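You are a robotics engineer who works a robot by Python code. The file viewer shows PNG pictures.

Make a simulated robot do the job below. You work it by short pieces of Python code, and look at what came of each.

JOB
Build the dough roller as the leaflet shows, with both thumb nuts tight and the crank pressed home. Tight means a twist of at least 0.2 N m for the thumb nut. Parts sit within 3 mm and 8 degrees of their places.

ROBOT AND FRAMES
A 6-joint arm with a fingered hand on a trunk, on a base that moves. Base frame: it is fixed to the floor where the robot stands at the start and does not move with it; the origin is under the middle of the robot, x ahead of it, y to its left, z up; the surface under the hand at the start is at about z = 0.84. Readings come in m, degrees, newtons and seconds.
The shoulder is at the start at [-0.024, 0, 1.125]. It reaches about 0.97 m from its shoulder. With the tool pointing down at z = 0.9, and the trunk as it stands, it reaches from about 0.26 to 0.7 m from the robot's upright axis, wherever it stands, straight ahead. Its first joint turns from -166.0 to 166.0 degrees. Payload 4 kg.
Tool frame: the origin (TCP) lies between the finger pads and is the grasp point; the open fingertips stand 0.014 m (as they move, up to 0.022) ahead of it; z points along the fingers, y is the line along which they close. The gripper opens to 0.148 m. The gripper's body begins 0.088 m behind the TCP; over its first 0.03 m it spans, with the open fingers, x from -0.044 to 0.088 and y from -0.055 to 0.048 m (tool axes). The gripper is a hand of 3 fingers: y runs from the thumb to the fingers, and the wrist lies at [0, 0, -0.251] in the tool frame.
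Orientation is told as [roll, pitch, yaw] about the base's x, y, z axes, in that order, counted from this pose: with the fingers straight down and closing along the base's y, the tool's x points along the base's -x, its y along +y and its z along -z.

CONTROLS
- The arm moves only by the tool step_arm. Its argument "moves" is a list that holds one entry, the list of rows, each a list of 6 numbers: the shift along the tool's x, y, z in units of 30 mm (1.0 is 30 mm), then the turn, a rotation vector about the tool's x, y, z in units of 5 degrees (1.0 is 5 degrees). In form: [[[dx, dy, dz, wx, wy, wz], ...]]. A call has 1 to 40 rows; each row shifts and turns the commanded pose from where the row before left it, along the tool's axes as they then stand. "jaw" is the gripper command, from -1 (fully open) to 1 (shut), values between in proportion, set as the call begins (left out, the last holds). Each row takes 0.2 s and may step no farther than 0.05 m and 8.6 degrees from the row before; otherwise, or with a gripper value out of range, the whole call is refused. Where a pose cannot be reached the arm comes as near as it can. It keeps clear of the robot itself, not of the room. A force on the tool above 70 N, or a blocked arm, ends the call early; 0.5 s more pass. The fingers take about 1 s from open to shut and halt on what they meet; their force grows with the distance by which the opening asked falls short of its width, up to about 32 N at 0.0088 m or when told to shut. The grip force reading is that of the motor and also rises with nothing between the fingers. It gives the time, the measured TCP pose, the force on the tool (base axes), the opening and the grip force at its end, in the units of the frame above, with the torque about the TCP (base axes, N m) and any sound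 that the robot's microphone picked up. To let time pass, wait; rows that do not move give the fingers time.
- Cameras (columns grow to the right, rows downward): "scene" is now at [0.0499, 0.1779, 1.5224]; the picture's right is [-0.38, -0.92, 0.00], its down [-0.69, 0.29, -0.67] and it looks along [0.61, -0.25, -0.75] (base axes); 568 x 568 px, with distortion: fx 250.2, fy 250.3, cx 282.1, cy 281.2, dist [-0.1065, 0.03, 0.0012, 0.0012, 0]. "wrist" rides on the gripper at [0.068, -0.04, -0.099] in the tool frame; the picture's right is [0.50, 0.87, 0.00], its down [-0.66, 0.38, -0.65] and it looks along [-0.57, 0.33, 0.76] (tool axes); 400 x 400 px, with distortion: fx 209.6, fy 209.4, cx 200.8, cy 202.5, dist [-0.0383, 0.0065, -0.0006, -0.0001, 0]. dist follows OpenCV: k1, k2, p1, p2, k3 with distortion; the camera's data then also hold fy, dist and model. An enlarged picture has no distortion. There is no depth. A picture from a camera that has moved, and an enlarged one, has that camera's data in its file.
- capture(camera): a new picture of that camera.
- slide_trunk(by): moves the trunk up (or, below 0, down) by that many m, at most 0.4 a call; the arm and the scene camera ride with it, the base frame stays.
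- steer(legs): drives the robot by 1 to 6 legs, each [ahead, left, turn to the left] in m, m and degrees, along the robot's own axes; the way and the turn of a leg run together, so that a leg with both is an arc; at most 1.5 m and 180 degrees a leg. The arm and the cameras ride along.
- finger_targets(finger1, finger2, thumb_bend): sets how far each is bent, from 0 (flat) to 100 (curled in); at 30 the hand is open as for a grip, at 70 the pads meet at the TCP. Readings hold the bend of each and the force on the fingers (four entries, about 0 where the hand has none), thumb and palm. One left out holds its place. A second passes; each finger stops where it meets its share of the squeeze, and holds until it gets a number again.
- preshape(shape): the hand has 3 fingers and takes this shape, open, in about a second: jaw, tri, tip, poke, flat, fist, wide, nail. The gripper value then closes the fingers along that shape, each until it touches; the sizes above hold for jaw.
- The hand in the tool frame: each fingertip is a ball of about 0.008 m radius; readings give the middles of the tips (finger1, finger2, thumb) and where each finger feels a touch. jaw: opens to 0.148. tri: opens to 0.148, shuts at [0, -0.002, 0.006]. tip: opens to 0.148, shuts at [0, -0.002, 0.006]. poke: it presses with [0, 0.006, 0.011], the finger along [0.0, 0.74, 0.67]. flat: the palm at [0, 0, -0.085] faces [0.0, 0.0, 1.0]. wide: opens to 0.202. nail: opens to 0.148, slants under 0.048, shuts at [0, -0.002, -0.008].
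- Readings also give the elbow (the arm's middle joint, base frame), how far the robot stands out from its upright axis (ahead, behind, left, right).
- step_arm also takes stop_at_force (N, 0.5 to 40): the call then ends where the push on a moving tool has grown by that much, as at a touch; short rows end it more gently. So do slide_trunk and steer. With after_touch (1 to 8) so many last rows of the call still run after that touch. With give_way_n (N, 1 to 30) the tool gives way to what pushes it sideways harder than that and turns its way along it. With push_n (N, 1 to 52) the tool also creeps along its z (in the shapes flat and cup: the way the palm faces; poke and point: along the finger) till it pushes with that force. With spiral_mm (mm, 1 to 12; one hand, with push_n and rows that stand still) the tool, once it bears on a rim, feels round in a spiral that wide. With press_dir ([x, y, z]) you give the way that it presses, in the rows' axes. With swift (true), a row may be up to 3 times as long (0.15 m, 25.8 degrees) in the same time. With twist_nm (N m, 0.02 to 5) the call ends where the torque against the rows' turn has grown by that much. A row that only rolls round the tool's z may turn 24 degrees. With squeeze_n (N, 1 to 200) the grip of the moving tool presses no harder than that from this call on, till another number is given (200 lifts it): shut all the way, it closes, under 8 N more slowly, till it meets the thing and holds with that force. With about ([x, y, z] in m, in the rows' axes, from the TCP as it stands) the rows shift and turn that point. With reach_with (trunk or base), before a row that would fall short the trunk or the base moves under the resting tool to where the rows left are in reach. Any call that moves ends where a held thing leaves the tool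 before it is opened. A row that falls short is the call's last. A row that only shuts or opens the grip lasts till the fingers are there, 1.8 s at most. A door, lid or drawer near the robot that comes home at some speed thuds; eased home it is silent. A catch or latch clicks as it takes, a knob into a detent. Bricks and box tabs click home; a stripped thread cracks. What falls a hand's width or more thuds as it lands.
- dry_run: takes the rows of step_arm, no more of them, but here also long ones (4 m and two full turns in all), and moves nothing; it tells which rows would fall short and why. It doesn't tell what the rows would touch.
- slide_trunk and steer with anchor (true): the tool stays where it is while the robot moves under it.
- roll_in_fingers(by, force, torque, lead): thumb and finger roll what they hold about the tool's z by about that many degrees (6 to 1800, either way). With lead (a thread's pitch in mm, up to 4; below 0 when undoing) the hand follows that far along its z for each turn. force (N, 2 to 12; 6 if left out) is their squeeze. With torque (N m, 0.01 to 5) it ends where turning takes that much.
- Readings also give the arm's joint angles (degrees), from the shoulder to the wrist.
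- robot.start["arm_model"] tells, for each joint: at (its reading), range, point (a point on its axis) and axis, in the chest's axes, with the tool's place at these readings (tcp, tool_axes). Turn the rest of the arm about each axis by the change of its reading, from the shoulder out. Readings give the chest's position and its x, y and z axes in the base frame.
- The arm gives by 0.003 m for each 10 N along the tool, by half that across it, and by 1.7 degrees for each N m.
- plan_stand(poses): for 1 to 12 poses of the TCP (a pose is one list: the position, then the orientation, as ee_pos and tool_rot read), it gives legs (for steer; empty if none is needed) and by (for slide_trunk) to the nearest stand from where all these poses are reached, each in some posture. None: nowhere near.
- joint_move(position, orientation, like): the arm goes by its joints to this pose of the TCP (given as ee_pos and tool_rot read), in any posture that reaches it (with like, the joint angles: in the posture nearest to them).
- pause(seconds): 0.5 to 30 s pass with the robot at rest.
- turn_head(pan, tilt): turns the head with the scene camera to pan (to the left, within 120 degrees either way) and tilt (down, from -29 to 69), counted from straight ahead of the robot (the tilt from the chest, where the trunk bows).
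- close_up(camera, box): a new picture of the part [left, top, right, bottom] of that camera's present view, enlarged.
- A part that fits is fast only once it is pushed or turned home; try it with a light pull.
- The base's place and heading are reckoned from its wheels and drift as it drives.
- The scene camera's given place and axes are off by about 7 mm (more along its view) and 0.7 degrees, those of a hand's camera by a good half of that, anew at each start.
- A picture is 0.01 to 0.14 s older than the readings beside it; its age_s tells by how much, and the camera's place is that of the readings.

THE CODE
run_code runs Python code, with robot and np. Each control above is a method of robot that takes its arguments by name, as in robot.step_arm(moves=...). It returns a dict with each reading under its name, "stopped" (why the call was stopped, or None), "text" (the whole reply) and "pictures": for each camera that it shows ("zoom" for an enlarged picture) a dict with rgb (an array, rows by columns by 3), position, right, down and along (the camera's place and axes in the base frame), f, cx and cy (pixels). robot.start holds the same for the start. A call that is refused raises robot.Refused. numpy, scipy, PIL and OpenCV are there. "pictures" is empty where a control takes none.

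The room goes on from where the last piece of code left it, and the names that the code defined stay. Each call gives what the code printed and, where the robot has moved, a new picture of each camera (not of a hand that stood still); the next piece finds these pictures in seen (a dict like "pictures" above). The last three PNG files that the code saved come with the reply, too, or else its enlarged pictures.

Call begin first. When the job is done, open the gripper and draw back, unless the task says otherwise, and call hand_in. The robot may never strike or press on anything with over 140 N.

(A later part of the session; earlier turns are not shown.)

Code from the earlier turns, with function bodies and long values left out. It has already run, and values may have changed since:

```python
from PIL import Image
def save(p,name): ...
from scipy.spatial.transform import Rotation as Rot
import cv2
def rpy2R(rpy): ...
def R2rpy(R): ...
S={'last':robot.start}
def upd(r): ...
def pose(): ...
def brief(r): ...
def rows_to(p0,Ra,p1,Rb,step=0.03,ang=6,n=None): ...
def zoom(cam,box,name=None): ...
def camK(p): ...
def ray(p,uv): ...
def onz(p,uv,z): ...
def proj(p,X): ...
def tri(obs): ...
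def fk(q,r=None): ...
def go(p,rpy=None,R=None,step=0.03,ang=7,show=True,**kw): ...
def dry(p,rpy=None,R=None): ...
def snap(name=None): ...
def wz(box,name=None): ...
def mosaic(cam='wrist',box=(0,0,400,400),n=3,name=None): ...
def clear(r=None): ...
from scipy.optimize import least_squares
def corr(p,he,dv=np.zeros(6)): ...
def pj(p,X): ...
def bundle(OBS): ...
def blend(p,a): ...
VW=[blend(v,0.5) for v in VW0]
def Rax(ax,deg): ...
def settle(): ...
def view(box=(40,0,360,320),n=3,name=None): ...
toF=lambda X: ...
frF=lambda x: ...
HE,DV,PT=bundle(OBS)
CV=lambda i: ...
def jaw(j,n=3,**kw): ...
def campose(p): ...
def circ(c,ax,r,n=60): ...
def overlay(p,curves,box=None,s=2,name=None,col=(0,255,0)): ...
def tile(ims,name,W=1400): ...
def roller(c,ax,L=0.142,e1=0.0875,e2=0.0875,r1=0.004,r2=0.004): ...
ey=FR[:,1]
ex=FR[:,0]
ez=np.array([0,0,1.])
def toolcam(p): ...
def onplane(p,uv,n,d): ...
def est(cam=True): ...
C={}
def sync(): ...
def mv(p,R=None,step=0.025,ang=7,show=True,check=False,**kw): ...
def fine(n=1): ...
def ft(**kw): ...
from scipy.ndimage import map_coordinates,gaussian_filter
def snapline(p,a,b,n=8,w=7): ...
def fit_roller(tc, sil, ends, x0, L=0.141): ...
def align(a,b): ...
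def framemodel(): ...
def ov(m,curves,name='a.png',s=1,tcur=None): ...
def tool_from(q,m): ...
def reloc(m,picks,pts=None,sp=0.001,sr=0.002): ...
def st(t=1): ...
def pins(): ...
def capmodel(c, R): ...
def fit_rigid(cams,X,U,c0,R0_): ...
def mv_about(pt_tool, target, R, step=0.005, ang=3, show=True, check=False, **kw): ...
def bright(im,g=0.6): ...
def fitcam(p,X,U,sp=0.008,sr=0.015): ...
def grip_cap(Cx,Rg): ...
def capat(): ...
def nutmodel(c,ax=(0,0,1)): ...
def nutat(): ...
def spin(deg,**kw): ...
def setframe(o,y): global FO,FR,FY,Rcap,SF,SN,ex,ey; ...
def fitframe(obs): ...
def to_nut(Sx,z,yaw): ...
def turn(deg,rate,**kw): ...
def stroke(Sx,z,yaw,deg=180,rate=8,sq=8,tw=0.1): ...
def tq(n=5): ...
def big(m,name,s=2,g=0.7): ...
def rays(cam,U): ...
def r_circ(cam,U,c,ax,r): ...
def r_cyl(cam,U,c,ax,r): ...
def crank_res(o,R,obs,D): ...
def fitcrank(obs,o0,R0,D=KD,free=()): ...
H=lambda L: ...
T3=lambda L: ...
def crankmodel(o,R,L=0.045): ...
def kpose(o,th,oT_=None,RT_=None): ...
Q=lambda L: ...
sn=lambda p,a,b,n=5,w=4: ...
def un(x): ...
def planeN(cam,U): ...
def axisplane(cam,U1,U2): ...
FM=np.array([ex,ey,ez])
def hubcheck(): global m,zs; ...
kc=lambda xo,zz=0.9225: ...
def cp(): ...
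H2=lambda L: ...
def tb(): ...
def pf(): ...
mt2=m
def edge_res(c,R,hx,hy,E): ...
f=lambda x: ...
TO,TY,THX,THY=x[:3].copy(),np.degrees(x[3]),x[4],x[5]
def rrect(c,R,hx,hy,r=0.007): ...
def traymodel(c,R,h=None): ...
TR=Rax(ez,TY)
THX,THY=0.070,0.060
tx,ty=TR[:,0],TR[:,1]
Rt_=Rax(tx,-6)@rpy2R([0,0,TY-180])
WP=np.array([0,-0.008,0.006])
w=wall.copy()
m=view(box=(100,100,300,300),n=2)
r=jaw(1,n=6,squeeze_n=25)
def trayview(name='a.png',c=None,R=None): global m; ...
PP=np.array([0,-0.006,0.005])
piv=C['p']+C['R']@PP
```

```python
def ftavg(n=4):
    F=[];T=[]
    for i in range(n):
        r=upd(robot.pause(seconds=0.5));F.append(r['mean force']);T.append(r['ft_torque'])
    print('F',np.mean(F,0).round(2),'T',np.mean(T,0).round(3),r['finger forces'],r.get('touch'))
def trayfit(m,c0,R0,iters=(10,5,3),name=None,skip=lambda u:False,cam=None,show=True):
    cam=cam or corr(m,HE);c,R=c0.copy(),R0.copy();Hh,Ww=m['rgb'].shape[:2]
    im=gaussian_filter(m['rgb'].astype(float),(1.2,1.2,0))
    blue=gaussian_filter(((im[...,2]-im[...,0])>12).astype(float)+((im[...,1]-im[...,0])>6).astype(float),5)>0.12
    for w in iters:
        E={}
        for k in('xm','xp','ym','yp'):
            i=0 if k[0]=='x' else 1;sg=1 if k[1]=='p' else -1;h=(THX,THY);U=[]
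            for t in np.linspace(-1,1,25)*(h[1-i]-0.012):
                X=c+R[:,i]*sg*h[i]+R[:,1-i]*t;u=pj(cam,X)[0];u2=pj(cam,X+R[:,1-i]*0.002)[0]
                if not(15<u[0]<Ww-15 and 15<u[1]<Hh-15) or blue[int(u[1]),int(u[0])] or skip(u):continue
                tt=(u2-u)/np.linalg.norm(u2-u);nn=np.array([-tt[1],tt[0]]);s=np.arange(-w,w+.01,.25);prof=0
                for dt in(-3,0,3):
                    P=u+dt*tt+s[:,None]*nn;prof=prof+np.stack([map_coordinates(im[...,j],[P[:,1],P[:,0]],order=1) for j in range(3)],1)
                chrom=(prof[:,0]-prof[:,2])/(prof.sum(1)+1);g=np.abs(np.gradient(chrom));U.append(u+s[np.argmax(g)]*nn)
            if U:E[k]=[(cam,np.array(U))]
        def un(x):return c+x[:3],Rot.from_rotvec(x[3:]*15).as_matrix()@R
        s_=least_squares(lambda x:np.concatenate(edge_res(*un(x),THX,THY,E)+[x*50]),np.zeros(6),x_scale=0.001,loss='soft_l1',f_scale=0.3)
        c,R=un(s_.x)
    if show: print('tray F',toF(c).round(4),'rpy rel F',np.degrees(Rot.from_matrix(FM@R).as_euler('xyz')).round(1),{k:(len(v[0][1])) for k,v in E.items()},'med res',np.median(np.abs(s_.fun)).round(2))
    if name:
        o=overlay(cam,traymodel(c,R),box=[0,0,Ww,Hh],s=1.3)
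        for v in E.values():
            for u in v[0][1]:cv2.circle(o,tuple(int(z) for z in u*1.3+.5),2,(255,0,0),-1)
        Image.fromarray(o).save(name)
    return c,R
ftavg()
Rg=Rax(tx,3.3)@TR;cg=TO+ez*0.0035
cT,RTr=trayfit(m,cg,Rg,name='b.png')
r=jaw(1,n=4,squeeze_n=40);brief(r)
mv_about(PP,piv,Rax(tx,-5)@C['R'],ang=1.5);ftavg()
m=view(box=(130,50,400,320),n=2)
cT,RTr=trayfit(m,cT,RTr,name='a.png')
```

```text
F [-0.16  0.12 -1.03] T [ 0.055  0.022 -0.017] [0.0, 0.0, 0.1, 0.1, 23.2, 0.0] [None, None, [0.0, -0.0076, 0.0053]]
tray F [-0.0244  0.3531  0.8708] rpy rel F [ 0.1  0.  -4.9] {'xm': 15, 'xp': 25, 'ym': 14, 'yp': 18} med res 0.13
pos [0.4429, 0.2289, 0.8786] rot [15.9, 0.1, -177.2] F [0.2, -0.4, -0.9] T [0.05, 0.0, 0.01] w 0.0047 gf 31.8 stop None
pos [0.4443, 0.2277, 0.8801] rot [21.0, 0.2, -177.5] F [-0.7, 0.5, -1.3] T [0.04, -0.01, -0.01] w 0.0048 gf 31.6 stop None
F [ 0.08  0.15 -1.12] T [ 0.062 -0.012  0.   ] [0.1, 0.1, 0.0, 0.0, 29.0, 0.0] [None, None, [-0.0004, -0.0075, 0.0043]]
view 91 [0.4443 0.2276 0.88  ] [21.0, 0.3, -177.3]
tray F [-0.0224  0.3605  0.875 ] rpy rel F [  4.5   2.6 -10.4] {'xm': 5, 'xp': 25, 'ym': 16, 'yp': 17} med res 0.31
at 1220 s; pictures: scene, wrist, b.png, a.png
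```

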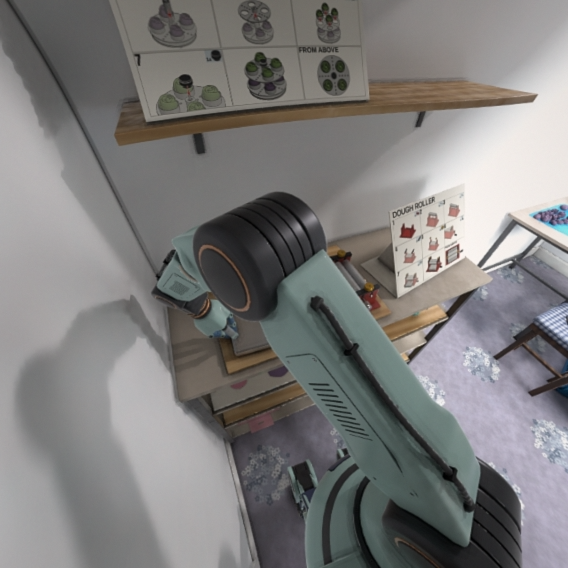

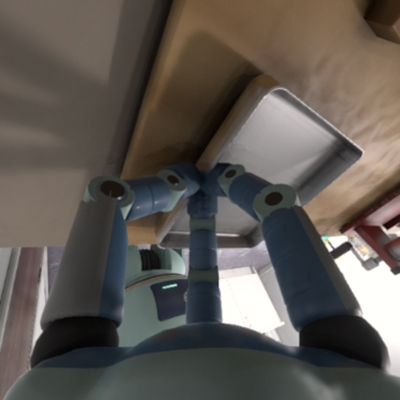

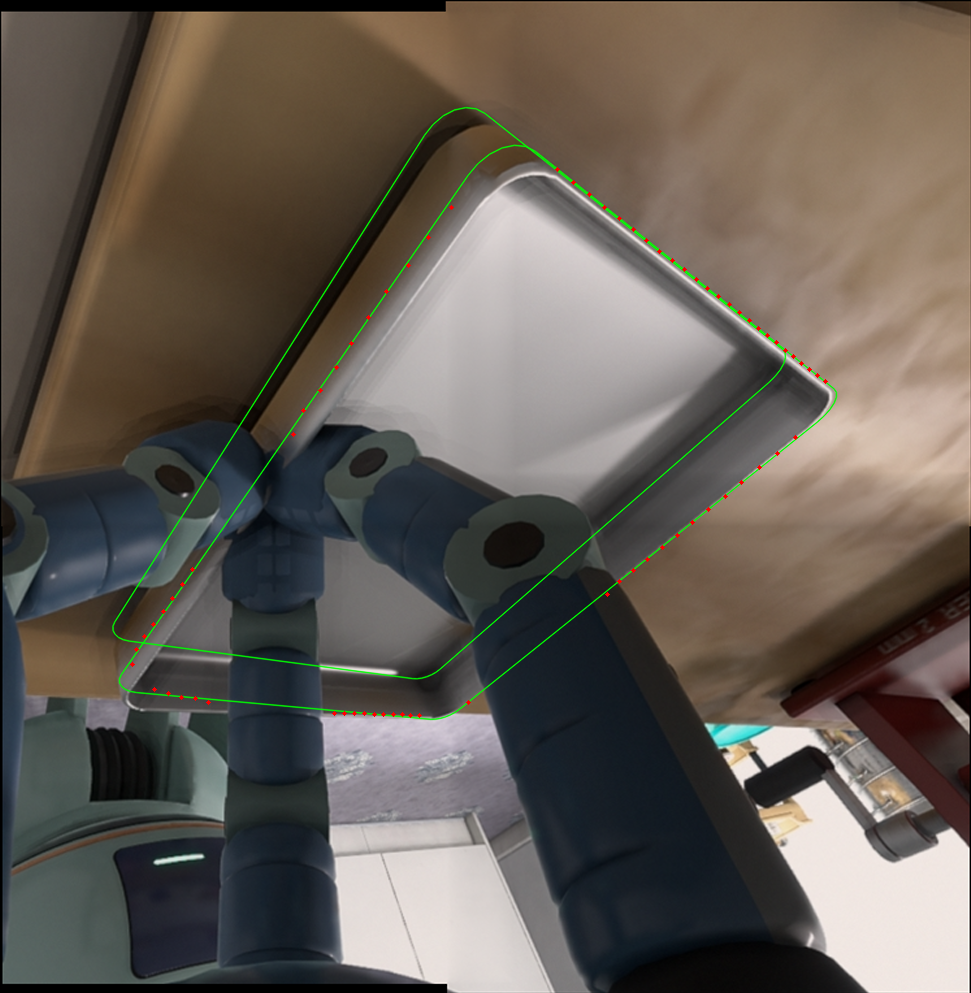

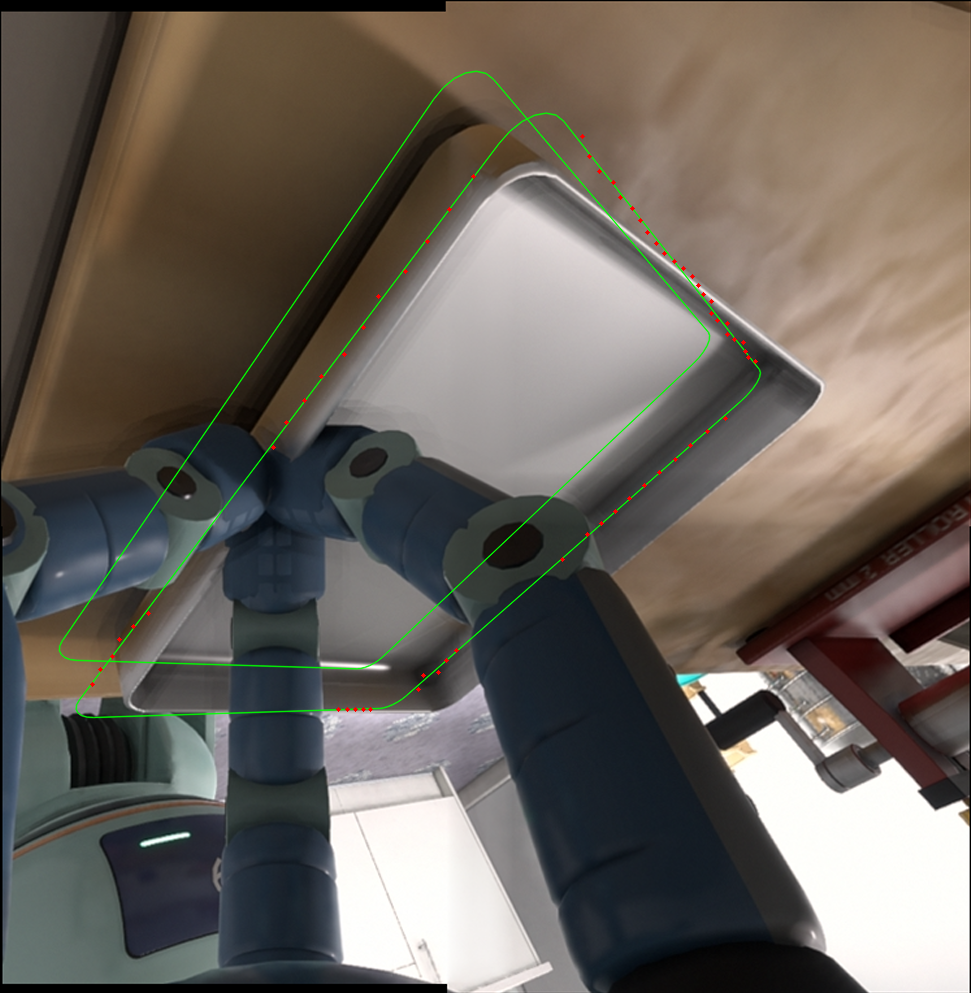

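```python
cw=corr(m,HE);S13=lambda L:np.array(L,float)/1.3
E={'xp':[(cw,S13([(562,173),(690,275),(815,374)]))],'ym':[(cw,sn(m,*S13([(800,422),(625,560)]),n=5,w=2))],'xm':[(cw,S13([(150,711),(220,711),(330,711),(420,711)]))],
   'yp':[(cw,S13([(477,190),(400,294),(315,410),(195,580),(132,672)]))]}
def trayfitE(E,c,R):
    un=lambda x:(c+x[:3],Rot.from_rotvec(x[3:]*15).as_matrix()@R)
    s_=least_squares(lambda x:np.concatenate(edge_res(*un(x),THX,THY,E)+[x*20]),np.zeros(6),x_scale=0.001,loss='soft_l1',f_scale=0.3)
    c,R=un(s_.x);print('tray F',toF(c).round(4),'rpy rel F',np.degrees(Rot.from_matrix(FM@R).as_euler('xyz')).round(1),s_.fun[:-6].round(1));return c,R
cT,RTr=trayfitE(E,TO+ez*0.007,TR)
def toolpose(m):
    cw=corr(m,HE);t=toolcam(m);R=np.stack([cw['right'],cw['down'],cw['along']],1)@np.stack([t['right'],t['down'],t['along']],1).T;return cw['position']-R@t['position'],R
p_,R_=toolpose(m);cTt,RTt=R_.T@(cT-p_),R_.T@RTr;print(cTt.round(4),RTt.round(3))
print('pinch in tray',RTr.T@(p_+R_@PP-cT))
ov(m,traymodel(cT,RTr),name='a.png',s=1.3)
mA=view(box=(330,110,390,190),n=1);upd(robot.pause(seconds=5));mB=view(box=(330,110,390,190),n=1)
tile([mA['rgb'],mB['rgb'],np.clip(128+3*(mA['rgb'].astype(int)-mB['rgb']),0,255).astype(np.uint8)],'b.png')
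```

```text
tray F [-0.0226  0.3543  0.879 ] rpy rel F [-0.8 -0.8 -4.6] [ 0.2 -0.1 -0.4 -0.1 -0.5  0.1  0.3  0.5  0.1  0.  -0.1 -0.2 -0.4  0.   0.5  0.4 -0.1]
[-0.0018  0.0491  0.0207] [[ 1.     0.002 -0.009]
 [ 0.005 -0.938  0.346]
 [-0.008 -0.346 -0.938]]
pinch in tray [ 0.0016  0.0572 -0.0043]
view 92 [0.4443 0.2276 0.88  ] [21.0, 0.3, -177.3]
view 93 [0.4443 0.2276 0.88  ] [21.0, 0.3, -177.3]
at 1226 s; pictures: scene, wrist, a.png, b.png
```

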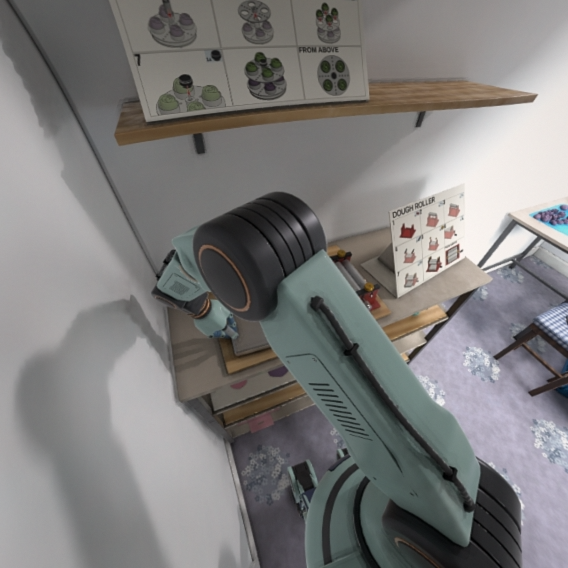

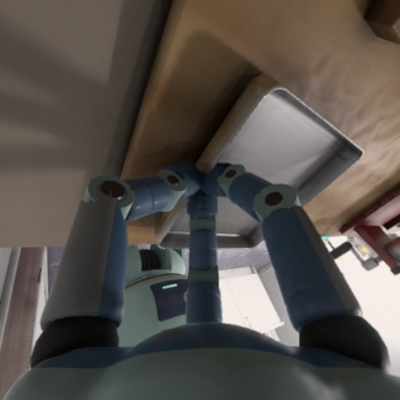

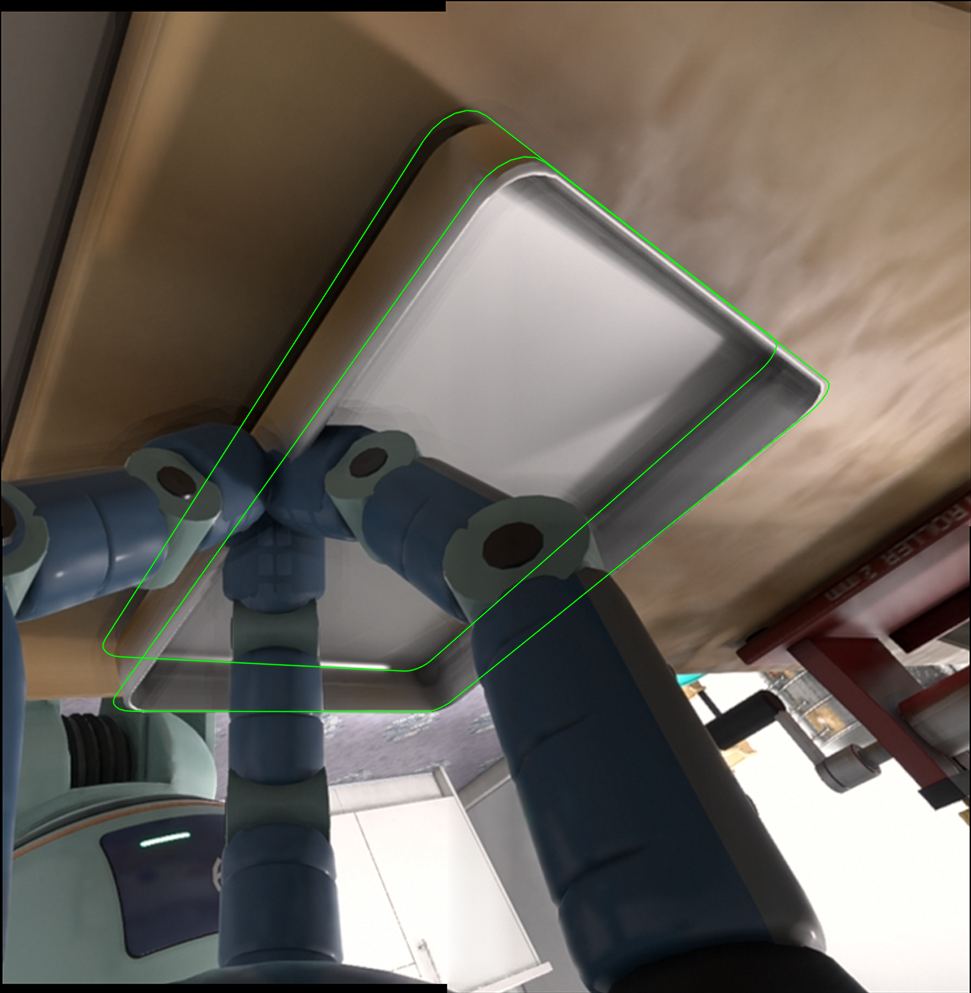

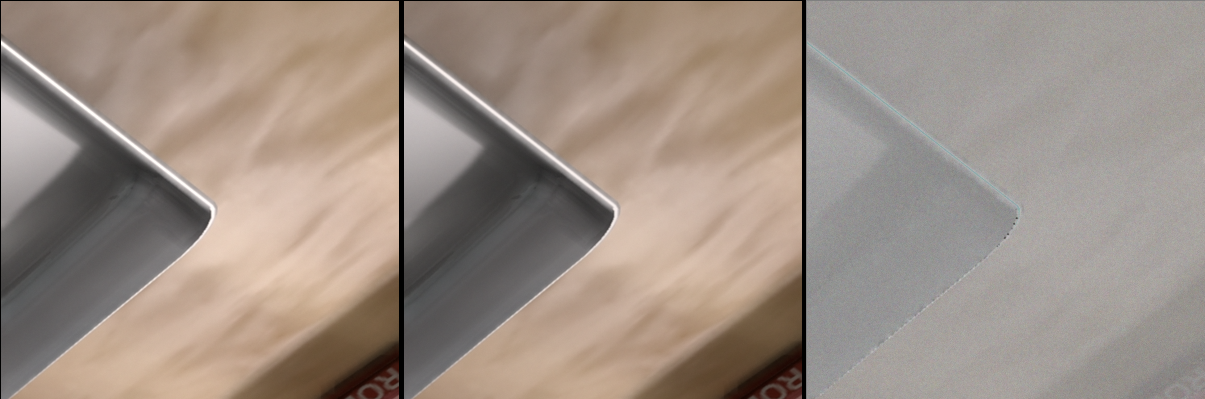

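```python
def tpose(cF,roll=0,yaw=0):
    Rtr=Rax(ez,yaw)@Rax(ex,roll)@FM.T;R=Rtr@RTt.T;return frF(cF)-R@cTt,R
p,R=tpose([-0.018,0.345,0.887],roll=-0.5,yaw=-3)
mv(p,R,step=0.003,ang=1,check=True)
p,R=tpose([0.003,0.25,0.888],roll=-0.5)
mv(p,R,step=0.005,ang=1,check=True)
p,R=tpose([0.003,0.150,0.888],roll=-0.5)
mv(p,R,step=0.005,ang=1,check=True,stop_at_force=4)
ftavg(2)
m=view(box=(130,60,400,400),n=3)
ov(m,framemodel(),name='a.png',s=1,tcur=traymodel(cTt,RTt))
zoom('scene',[270,235,400,365],'b.png')
```

```text
pos [0.4493, 0.218, 0.889] rot [21.0, -0.4, -175.8] F [-0.5, -0.5, -0.8] T [0.07, -0.02, 0.01] w 0.0048 gf 31.9 stop None
pos [0.4781, 0.1272, 0.8892] rot [20.6, -0.6, -172.8] F [0.7, 0.0, -1.3] T [0.06, 0.01, 0.0] w 0.0048 gf 32.2 stop None
pos [0.4908, 0.0284, 0.8892] rot [20.6, -0.6, -172.8] F [0.2, -0.8, -0.8] T [0.06, 0.01, 0.04] w 0.0048 gf 32.7 stop None
F [ 0.12 -0.1  -1.1 ] T [0.055 0.03  0.005] [0.0, 0.0, 0.0, 0.0, 29.5, 0.1] [None, None, [0.0005, -0.0058, 0.0056]]
view 94 [0.4907 0.0286 0.8892] [20.6, -0.6, -172.8]
at 1238 s; pictures: scene, wrist, a.png, b.png
```

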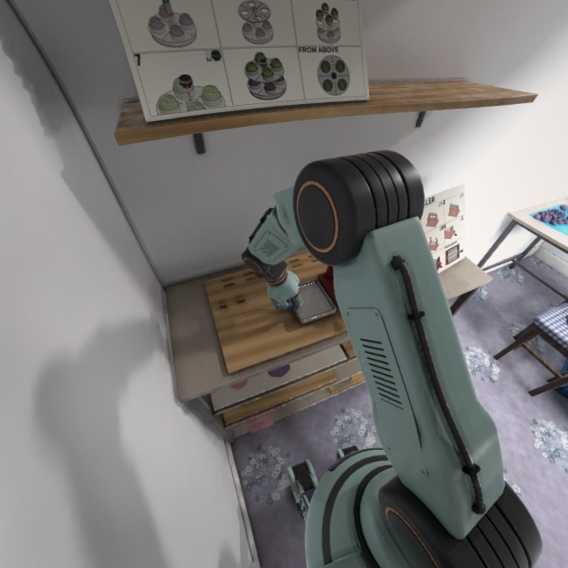

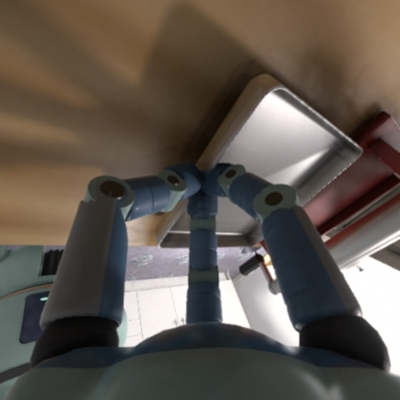

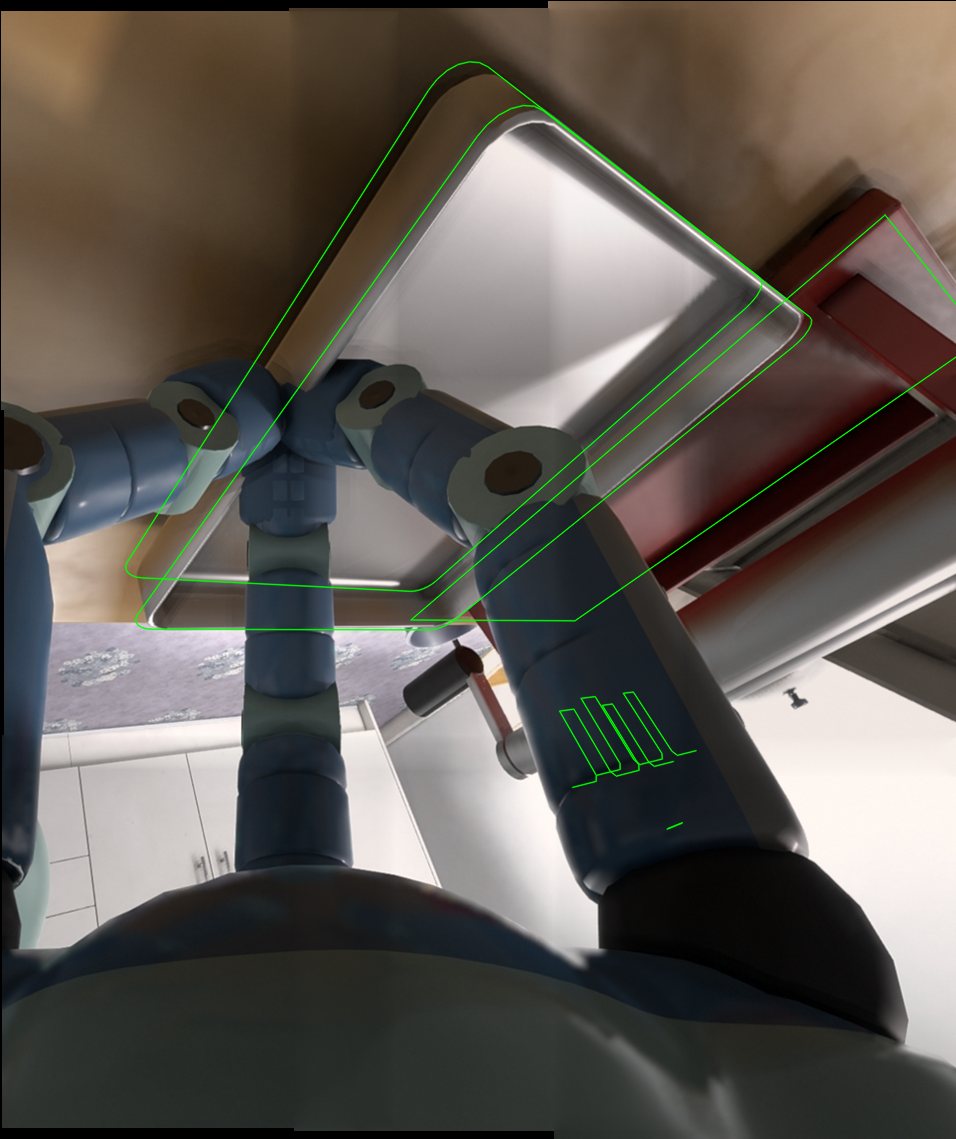

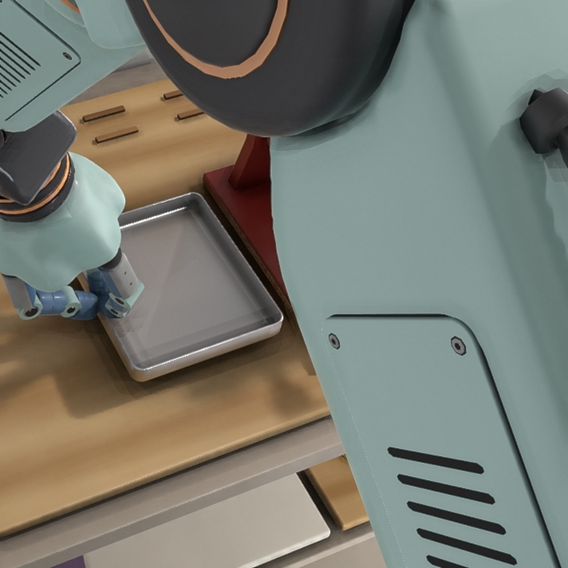

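```python
def bp(m,u,z=0.865,s=1):
    cam=corr(m,HE);d=rays(cam,[np.array(u,float)/s])[0];return toF(cam['position']+d*(z-cam['position'][2])/d[2]).round(4)
print('bFf',bp(m,(901,206)),'Fi',bp(m,(820,306)),'Fo',bp(m,(860,273)))
print('76 bNf',bp(VW[76],(623,151),s=1.3),'No',bp(VW[76],(627,236),s=1.3),'Ni',bp(VW[76],(650,250),s=1.3),'Fi',bp(VW[76],(916,397),s=1.3))
print('79 No',bp(VW[79],(358,10)),'Ni',bp(VW[79],(393,29)),'Fi',bp(VW[79],(705,178)))
print('78 No',bp(VW[78],(333,5)),'Fi',bp(VW[78],(693,174)))
print('85 bNf',bp(mt2,(645,859)),'No',bp(mt2,(678,867)),'Ni',bp(mt2,(693,863)))
print('91 bNf',bp(VW[91],(748,664),s=1.3),'No',bp(VW[91],(788,647),s=1.3),'Ni',bp(VW[91],(808,638),s=1.3))
mz=view(box=(330,100,400,190),n=1);big(mz,'a.png',s=2.5,g=0.55)
```

```text
bFf [0.1029 0.0616 0.865 ] Fi [0.0761 0.0462 0.865 ] Fo [0.0878 0.0462 0.865 ]
76 bNf [-0.0947  0.064   0.865 ] No [-0.0773  0.0504  0.865 ] Ni [-0.0679  0.05    0.865 ] Fi [0.0812 0.0489 0.865 ]
79 No [-0.0766  0.0509  0.865 ] Ni [-0.0661  0.0505  0.865 ] Fi [0.081  0.0495 0.865 ]
78 No [-0.0754  0.0496  0.865 ] Fi [0.0796 0.0489 0.865 ]
85 bNf [-0.0948  0.0636  0.865 ] No [-0.0806  0.0447  0.865 ] Ni [-0.0708  0.0446  0.865 ]
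91 bNf [-0.0961  0.0605  0.865 ] No [-0.0806  0.0434  0.865 ] Ni [-0.0725  0.0358  0.865 ]
view 95 [0.4907 0.0286 0.8891] [20.6, -0.6, -172.8]
at 1239 s; pictures: scene, wrist, a.png
```

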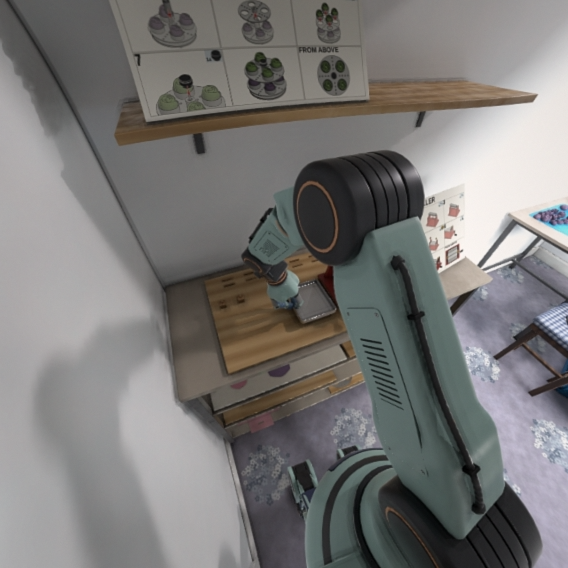

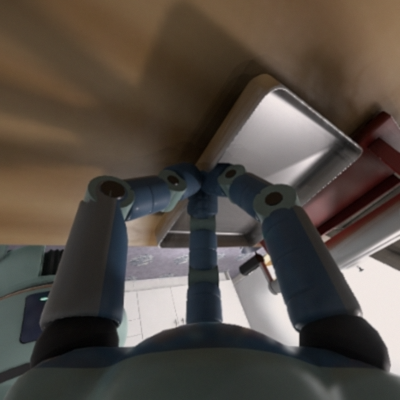

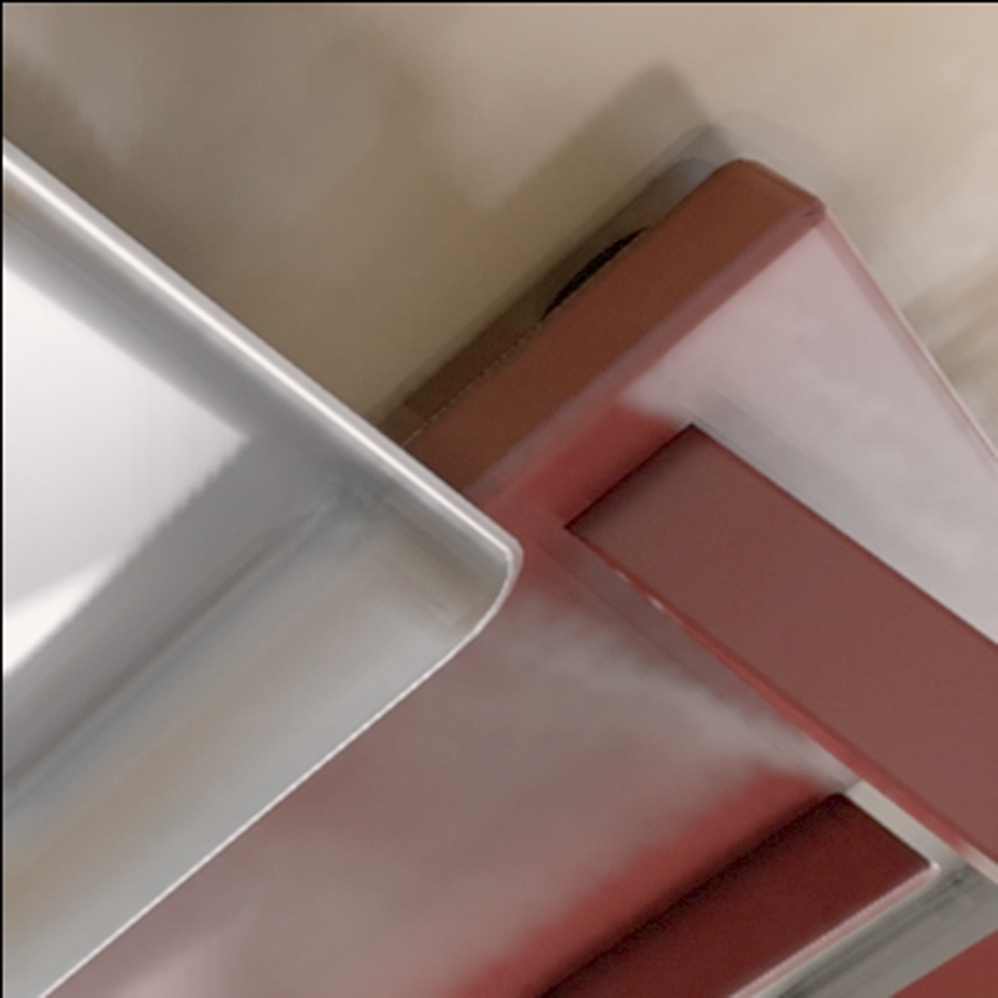

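```python
print('cam',toF(corr(mz,HE)['position']).round(4))
print('cheek foot',bp(mz,(567,527),s=2.5),bp(mz,(838,793),s=2.5),'stop top',bp(mz,(938,866),z=0.877,s=2.5))
cw=corr(mz,HE)
for u in [(10,140),(250,322),(500,517)]: print('tray side',bp(mz,u,z=0.887,s=2.5))
p_,R_=toolpose(m);cT,RTr=p_+R_@cTt,R_@RTt
cw=corr(m,HE)
E={'xp':[(cw,np.array([(560,121),(680,216),(798,309)],float))],'ym':[(cw,sn(m,(785,352),(610,497),n=5,w=2))],'xm':[(cw,np.array([(160,628),(230,628),(350,628),(430,627)],float))],
   'yp':[(cw,np.array([(482,140),(400,252),(315,362),(205,510),(145,595)],float))]}
cT,RTr=trayfitE(E,cT,RTr)
ov(m,traymodel(cT,RTr),name='a.png')
```

```text
cam [0.0737 0.2793 0.97  ]
cheek foot [0.0757 0.0468 0.865 ] [ 0.0721 -0.0644  0.865 ] stop top [ 0.0725 -0.0714  0.877 ]
tray side [0.0732 0.1757 0.887 ]
tray side [0.0733 0.1465 0.887 ]
tray side [0.0733 0.1041 0.887 ]
tray F [0.0029 0.1514 0.8885] rpy rel F [ 0.1 -0.7 -0.5] [-0.1 -0.   0.1  0.  -1.5 -0.6  0.8  4.5 -0.   0.   0.2 -0.3 -0.4 -0.5  0.2  0.6  0.1]
at 1239 s; pictures: a.png
```

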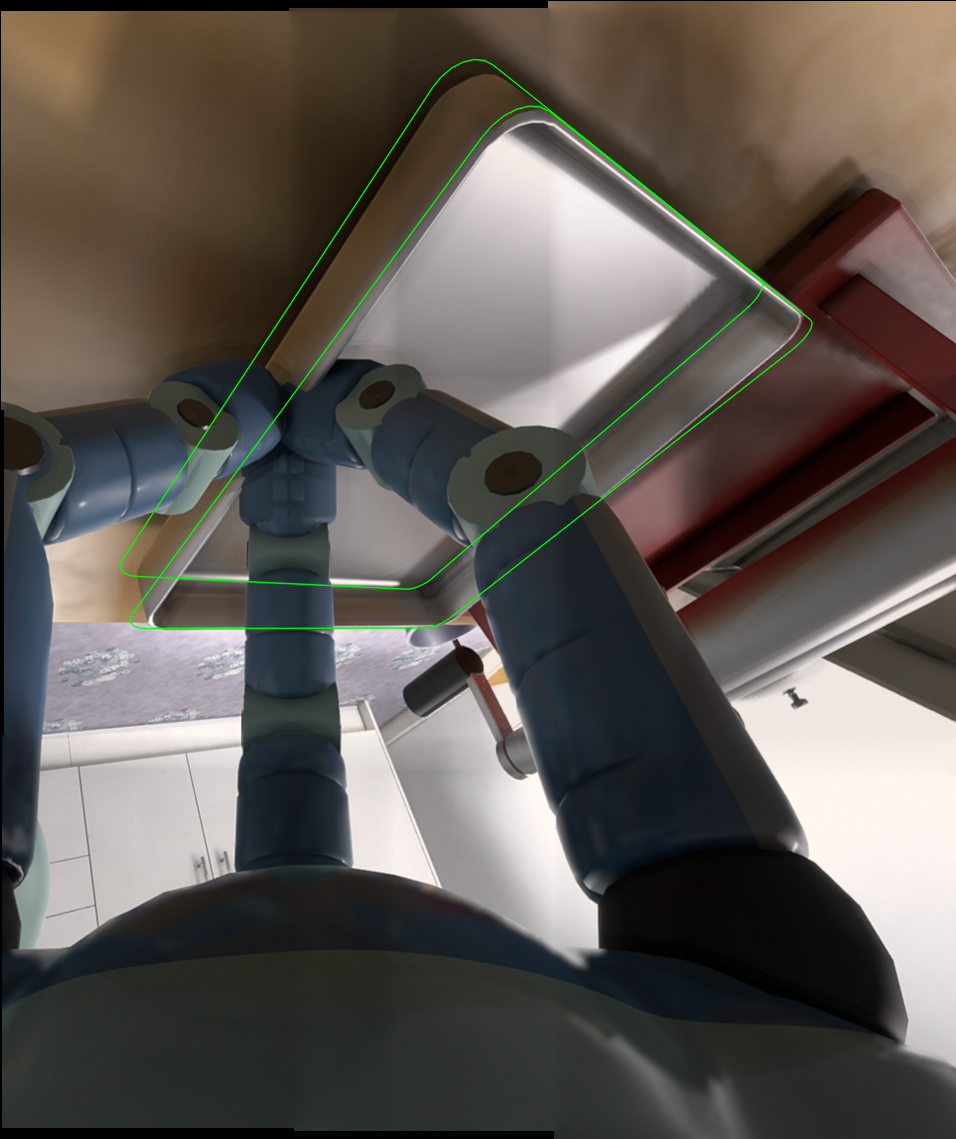

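```python
dIn=-(Rax(ez,-0.8)@ey)
mv_about(cTt,C['p']+C['R']@cTt+dIn*0.030-ez*0.002,Rax(ez,-0.6)@C['R'],step=0.004,stop_at_force=3,check=True)
mv(C['p']+dIn*0.028-ez*0.001,C['R'],step=0.003,stop_at_force=2.5,check=True)
ftavg(2)
mz=view(box=(310,80,400,200),n=1);big(mz,'a.png',s=2.5,g=0.55)
m=view(box=(130,60,400,330),n=2,name='b.png')
zoom('scene',[280,245,380,345],'c.png')
```

```text
pos [0.494, 0.0043, 0.8871] rot [20.5, -0.6, -172.8] F [-0.3, 0.4, -0.4] T [0.05, 0.0, -0.01] w 0.004 gf 32.2 stop stopped in row 8: the force on the tool changed by as much as was asked; the commanded pose now lies on the row's line, as far along as the tool got
pos [0.4981, -0.024, 0.8851] rot [20.8, -0.9, -173.2] F [-0.4, -0.3, -1.9] T [0.05, -0.02, 0.03] w 0.004 gf 32.0 stop None
F [-0.1  -0.14 -0.91] T [ 0.065  0.005 -0.03 ] [0.0, 0.1, 0.0, 0.0, 24.8, 0.0] [None, None, [0.0001, -0.007, 0.0069]]
view 96 [ 0.4978 -0.0245  0.8873] [20.8, -0.9, -173.2]
view 97 [ 0.4978 -0.0245  0.8873] [20.8, -0.9, -173.2]
at 1245 s; pictures: scene, wrist, a.png, b.png, c.png
```

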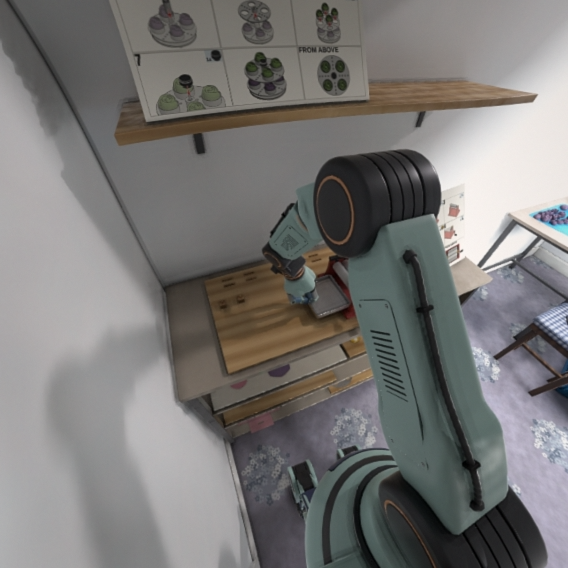

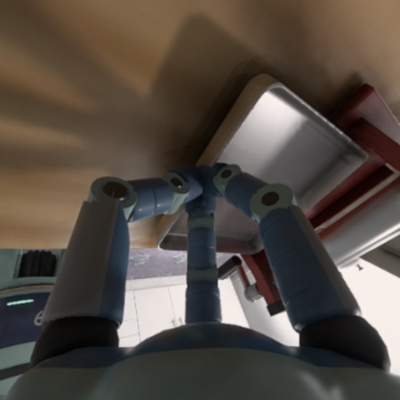

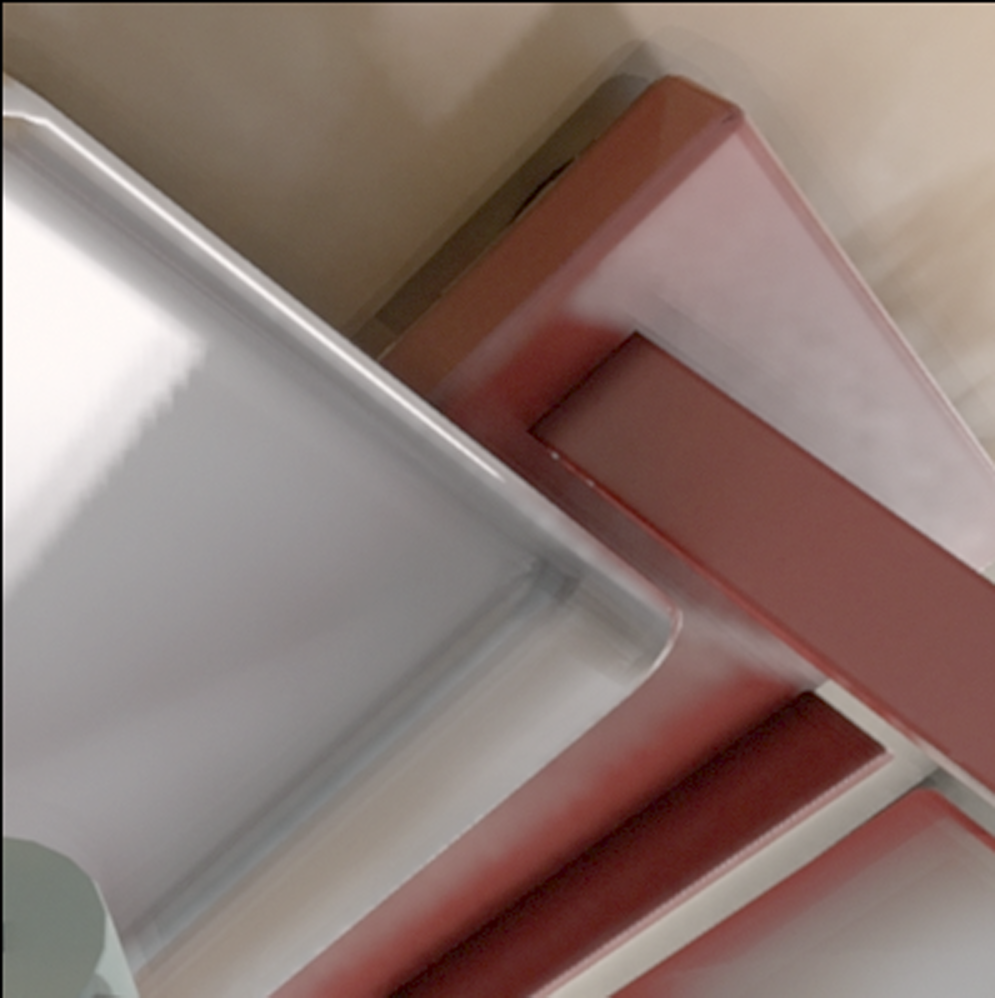

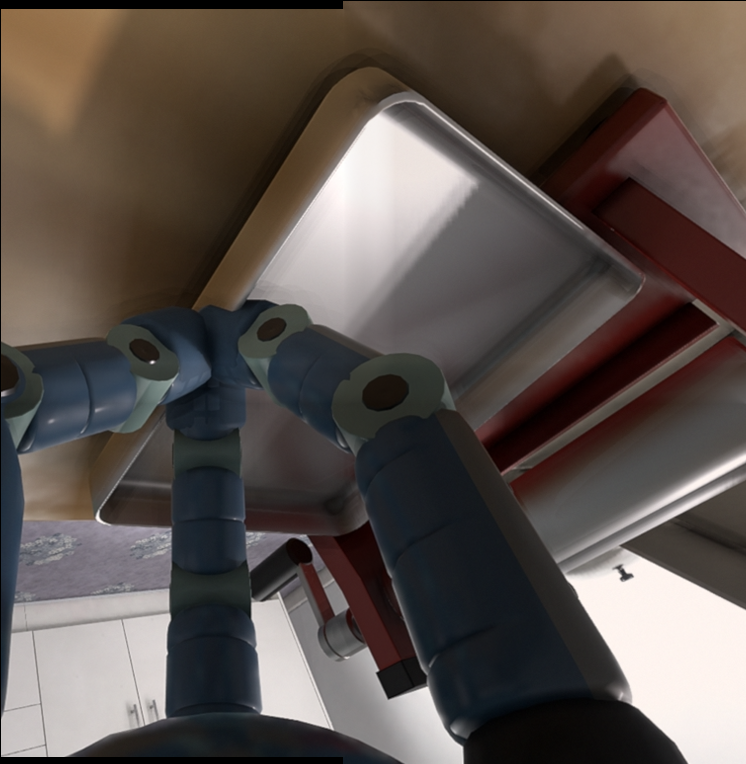

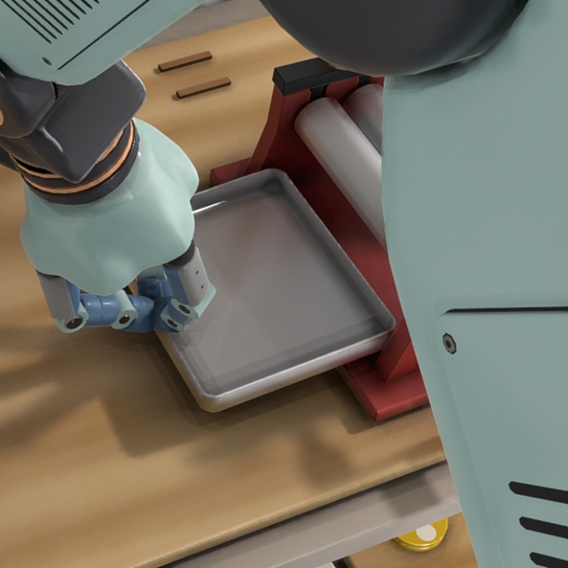

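```python
print(S['last']['fingertips'],S['last']['bend'])
p_,R_=toolpose(m);cT,RTr=p_+R_@cTt,R_@RTt
cw=corr(m,HE)
E={'xp':[(cw,np.array([(428,100),(530,183),(635,268)],float))],'ym':[(cw,sn(m,(627,304),(480,424),n=5,w=2))],'xm':[(cw,np.array([(115,524),(160,526),(260,532),(330,535)],float))],
   'yp':[(cw,np.array([(365,112),(300,203),(245,282),(150,425),(103,500)],float))]}
cT,RTr=trayfitE(E,cT,RTr)
ov(m,traymodel(cT,RTr),name='a.png',s=1.5)
print('cheek foot',bp(mz,(528,431),s=2.5),bp(mz,(805,690),s=2.5),'corner',bp(mz,(743,112),s=2.5))
for u in [(60,115),(380,358),(660,592)]: print('tray side',bp(mz,u,z=0.887,s=2.5))
print('pinch in tray',RTr.T@(p_+R_@PP-cT))
```

```text
[[0.0038, -0.0012, 0.0041], [-0.0042, -0.0011, 0.0042], [0.0003, -0.0081, 0.003]] [72.0, 72.0, 67.0]
tray F [0.0028 0.0961 0.8874] rpy rel F [-4.1  2.5 -0.6] [ 0.4 -0.1 -0.9 -0.1  0.   0.1 -0.1  0.3  0.2 -0.1  0.1 -0.5 -0.5  0.2  0.6  0.4 -0.7]
cheek foot [0.0756 0.0472 0.865 ] [ 0.0718 -0.0632  0.865 ] corner [0.1031 0.0627 0.865 ]
tray side [0.0735 0.1502 0.887 ]
tray side [0.0734 0.1087 0.887 ]
tray side [0.0719 0.0455 0.887 ]
pinch in tray [ 0.0016  0.0593 -0.0027]
at 1245 s; pictures: a.png
```

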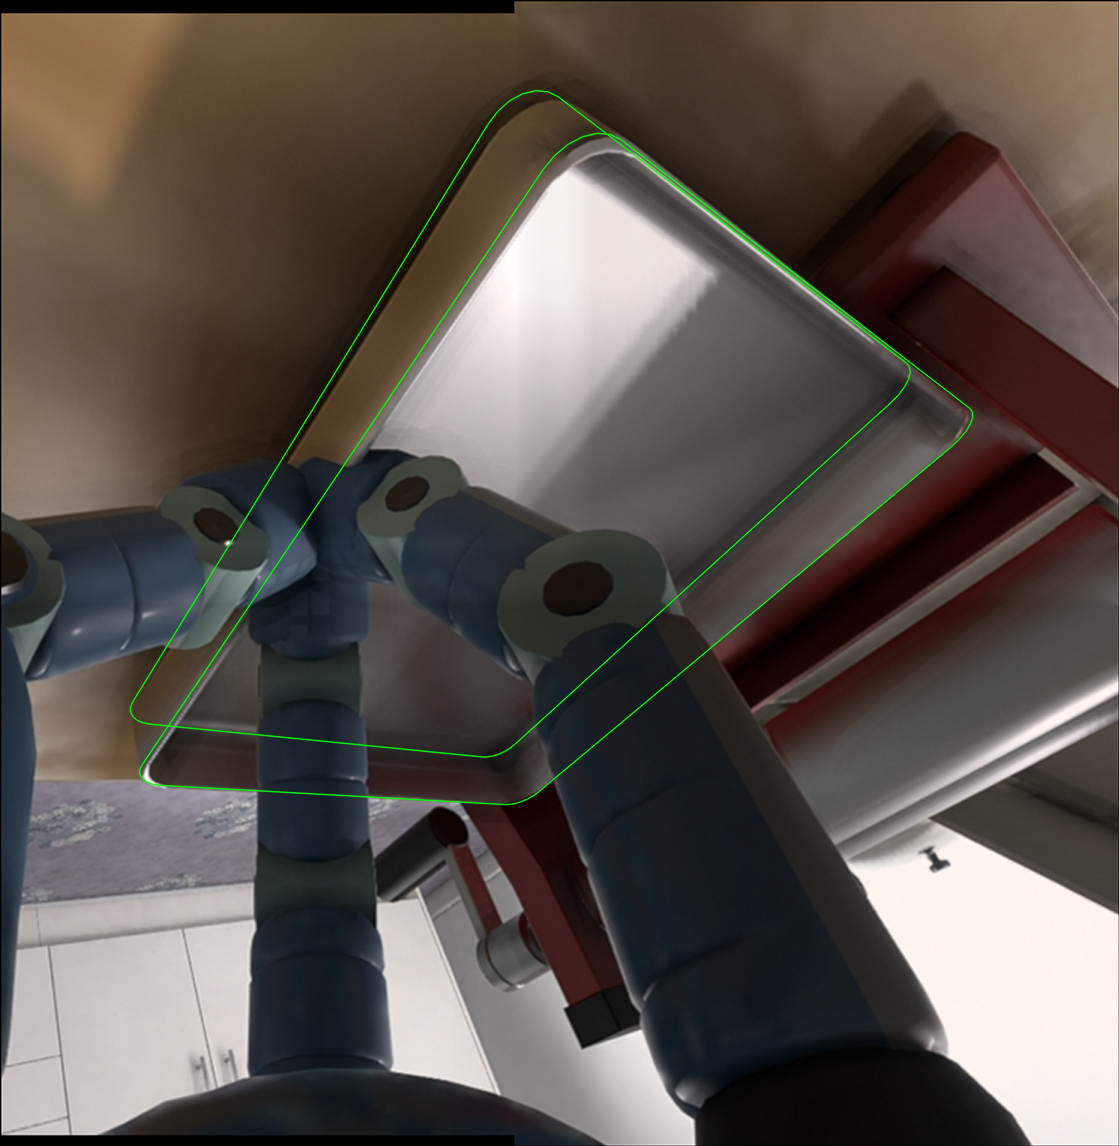

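```python
cTt,RTt=R_.T@(cT-p_),R_.T@RTr
dIn=-(Rax(ez,-0.6)@ey)
Rn=Rax(ex,2.5)@Rax(ey,-2)@C['R']
mv_about(PP,C['p']+C['R']@PP+dIn*0.015+ez*0.001,Rn,step=0.003,ang=0.7,stop_at_force=3,check=True)
mv(C['p']+dIn*0.035,C['R'],step=0.003,stop_at_force=3,check=True)
ftavg(2);print(S['last']['fingertips'],S['last']['bend'])
m=view(box=(130,60,400,330),n=2)
ov(m,[],name='a.png',s=1.5,tcur=traymodel(cTt,RTt))
p_,R_=toolpose(m);print(toF(p_+R_@cTt),np.degrees(Rot.from_matrix(FM@R_@RTt).as_euler('xyz')))
zoom('scene',[280,245,380,345],'c.png')
```

```text
pos [0.4972, -0.0391, 0.8889] rot [18.4, 1.4, -173.2] F [0.0, -0.2, -2.1] T [0.09, 0.03, 0.03] w 0.0037 gf 32.2 stop None
pos [0.5023, -0.0753, 0.8883] rot [18.4, 1.4, -173.2] F [-0.2, -0.8, -0.9] T [0.07, -0.01, -0.01] w 0.0037 gf 32.4 stop None
F [ 0.05 -0.5  -1.27] T [ 0.025 -0.005  0.02 ] [0.0, 0.0, 0.0, 0.0, 25.3, 0.0] [None, None, [0.0014, -0.0065, 0.0077]]
[[0.0043, -0.0012, 0.006], [-0.0008, 0.0003, 0.004], [0.0003, -0.007, 0.0005]] [72.0, 73.0, 67.0]
view 98 [ 0.5023 -0.0752  0.8883] [18.4, 1.4, -173.2]
[0.0008 0.0447 0.8869] [-1.6685  0.1653 -0.4742]
at 1251 s; pictures: scene, wrist, a.png, c.png
```

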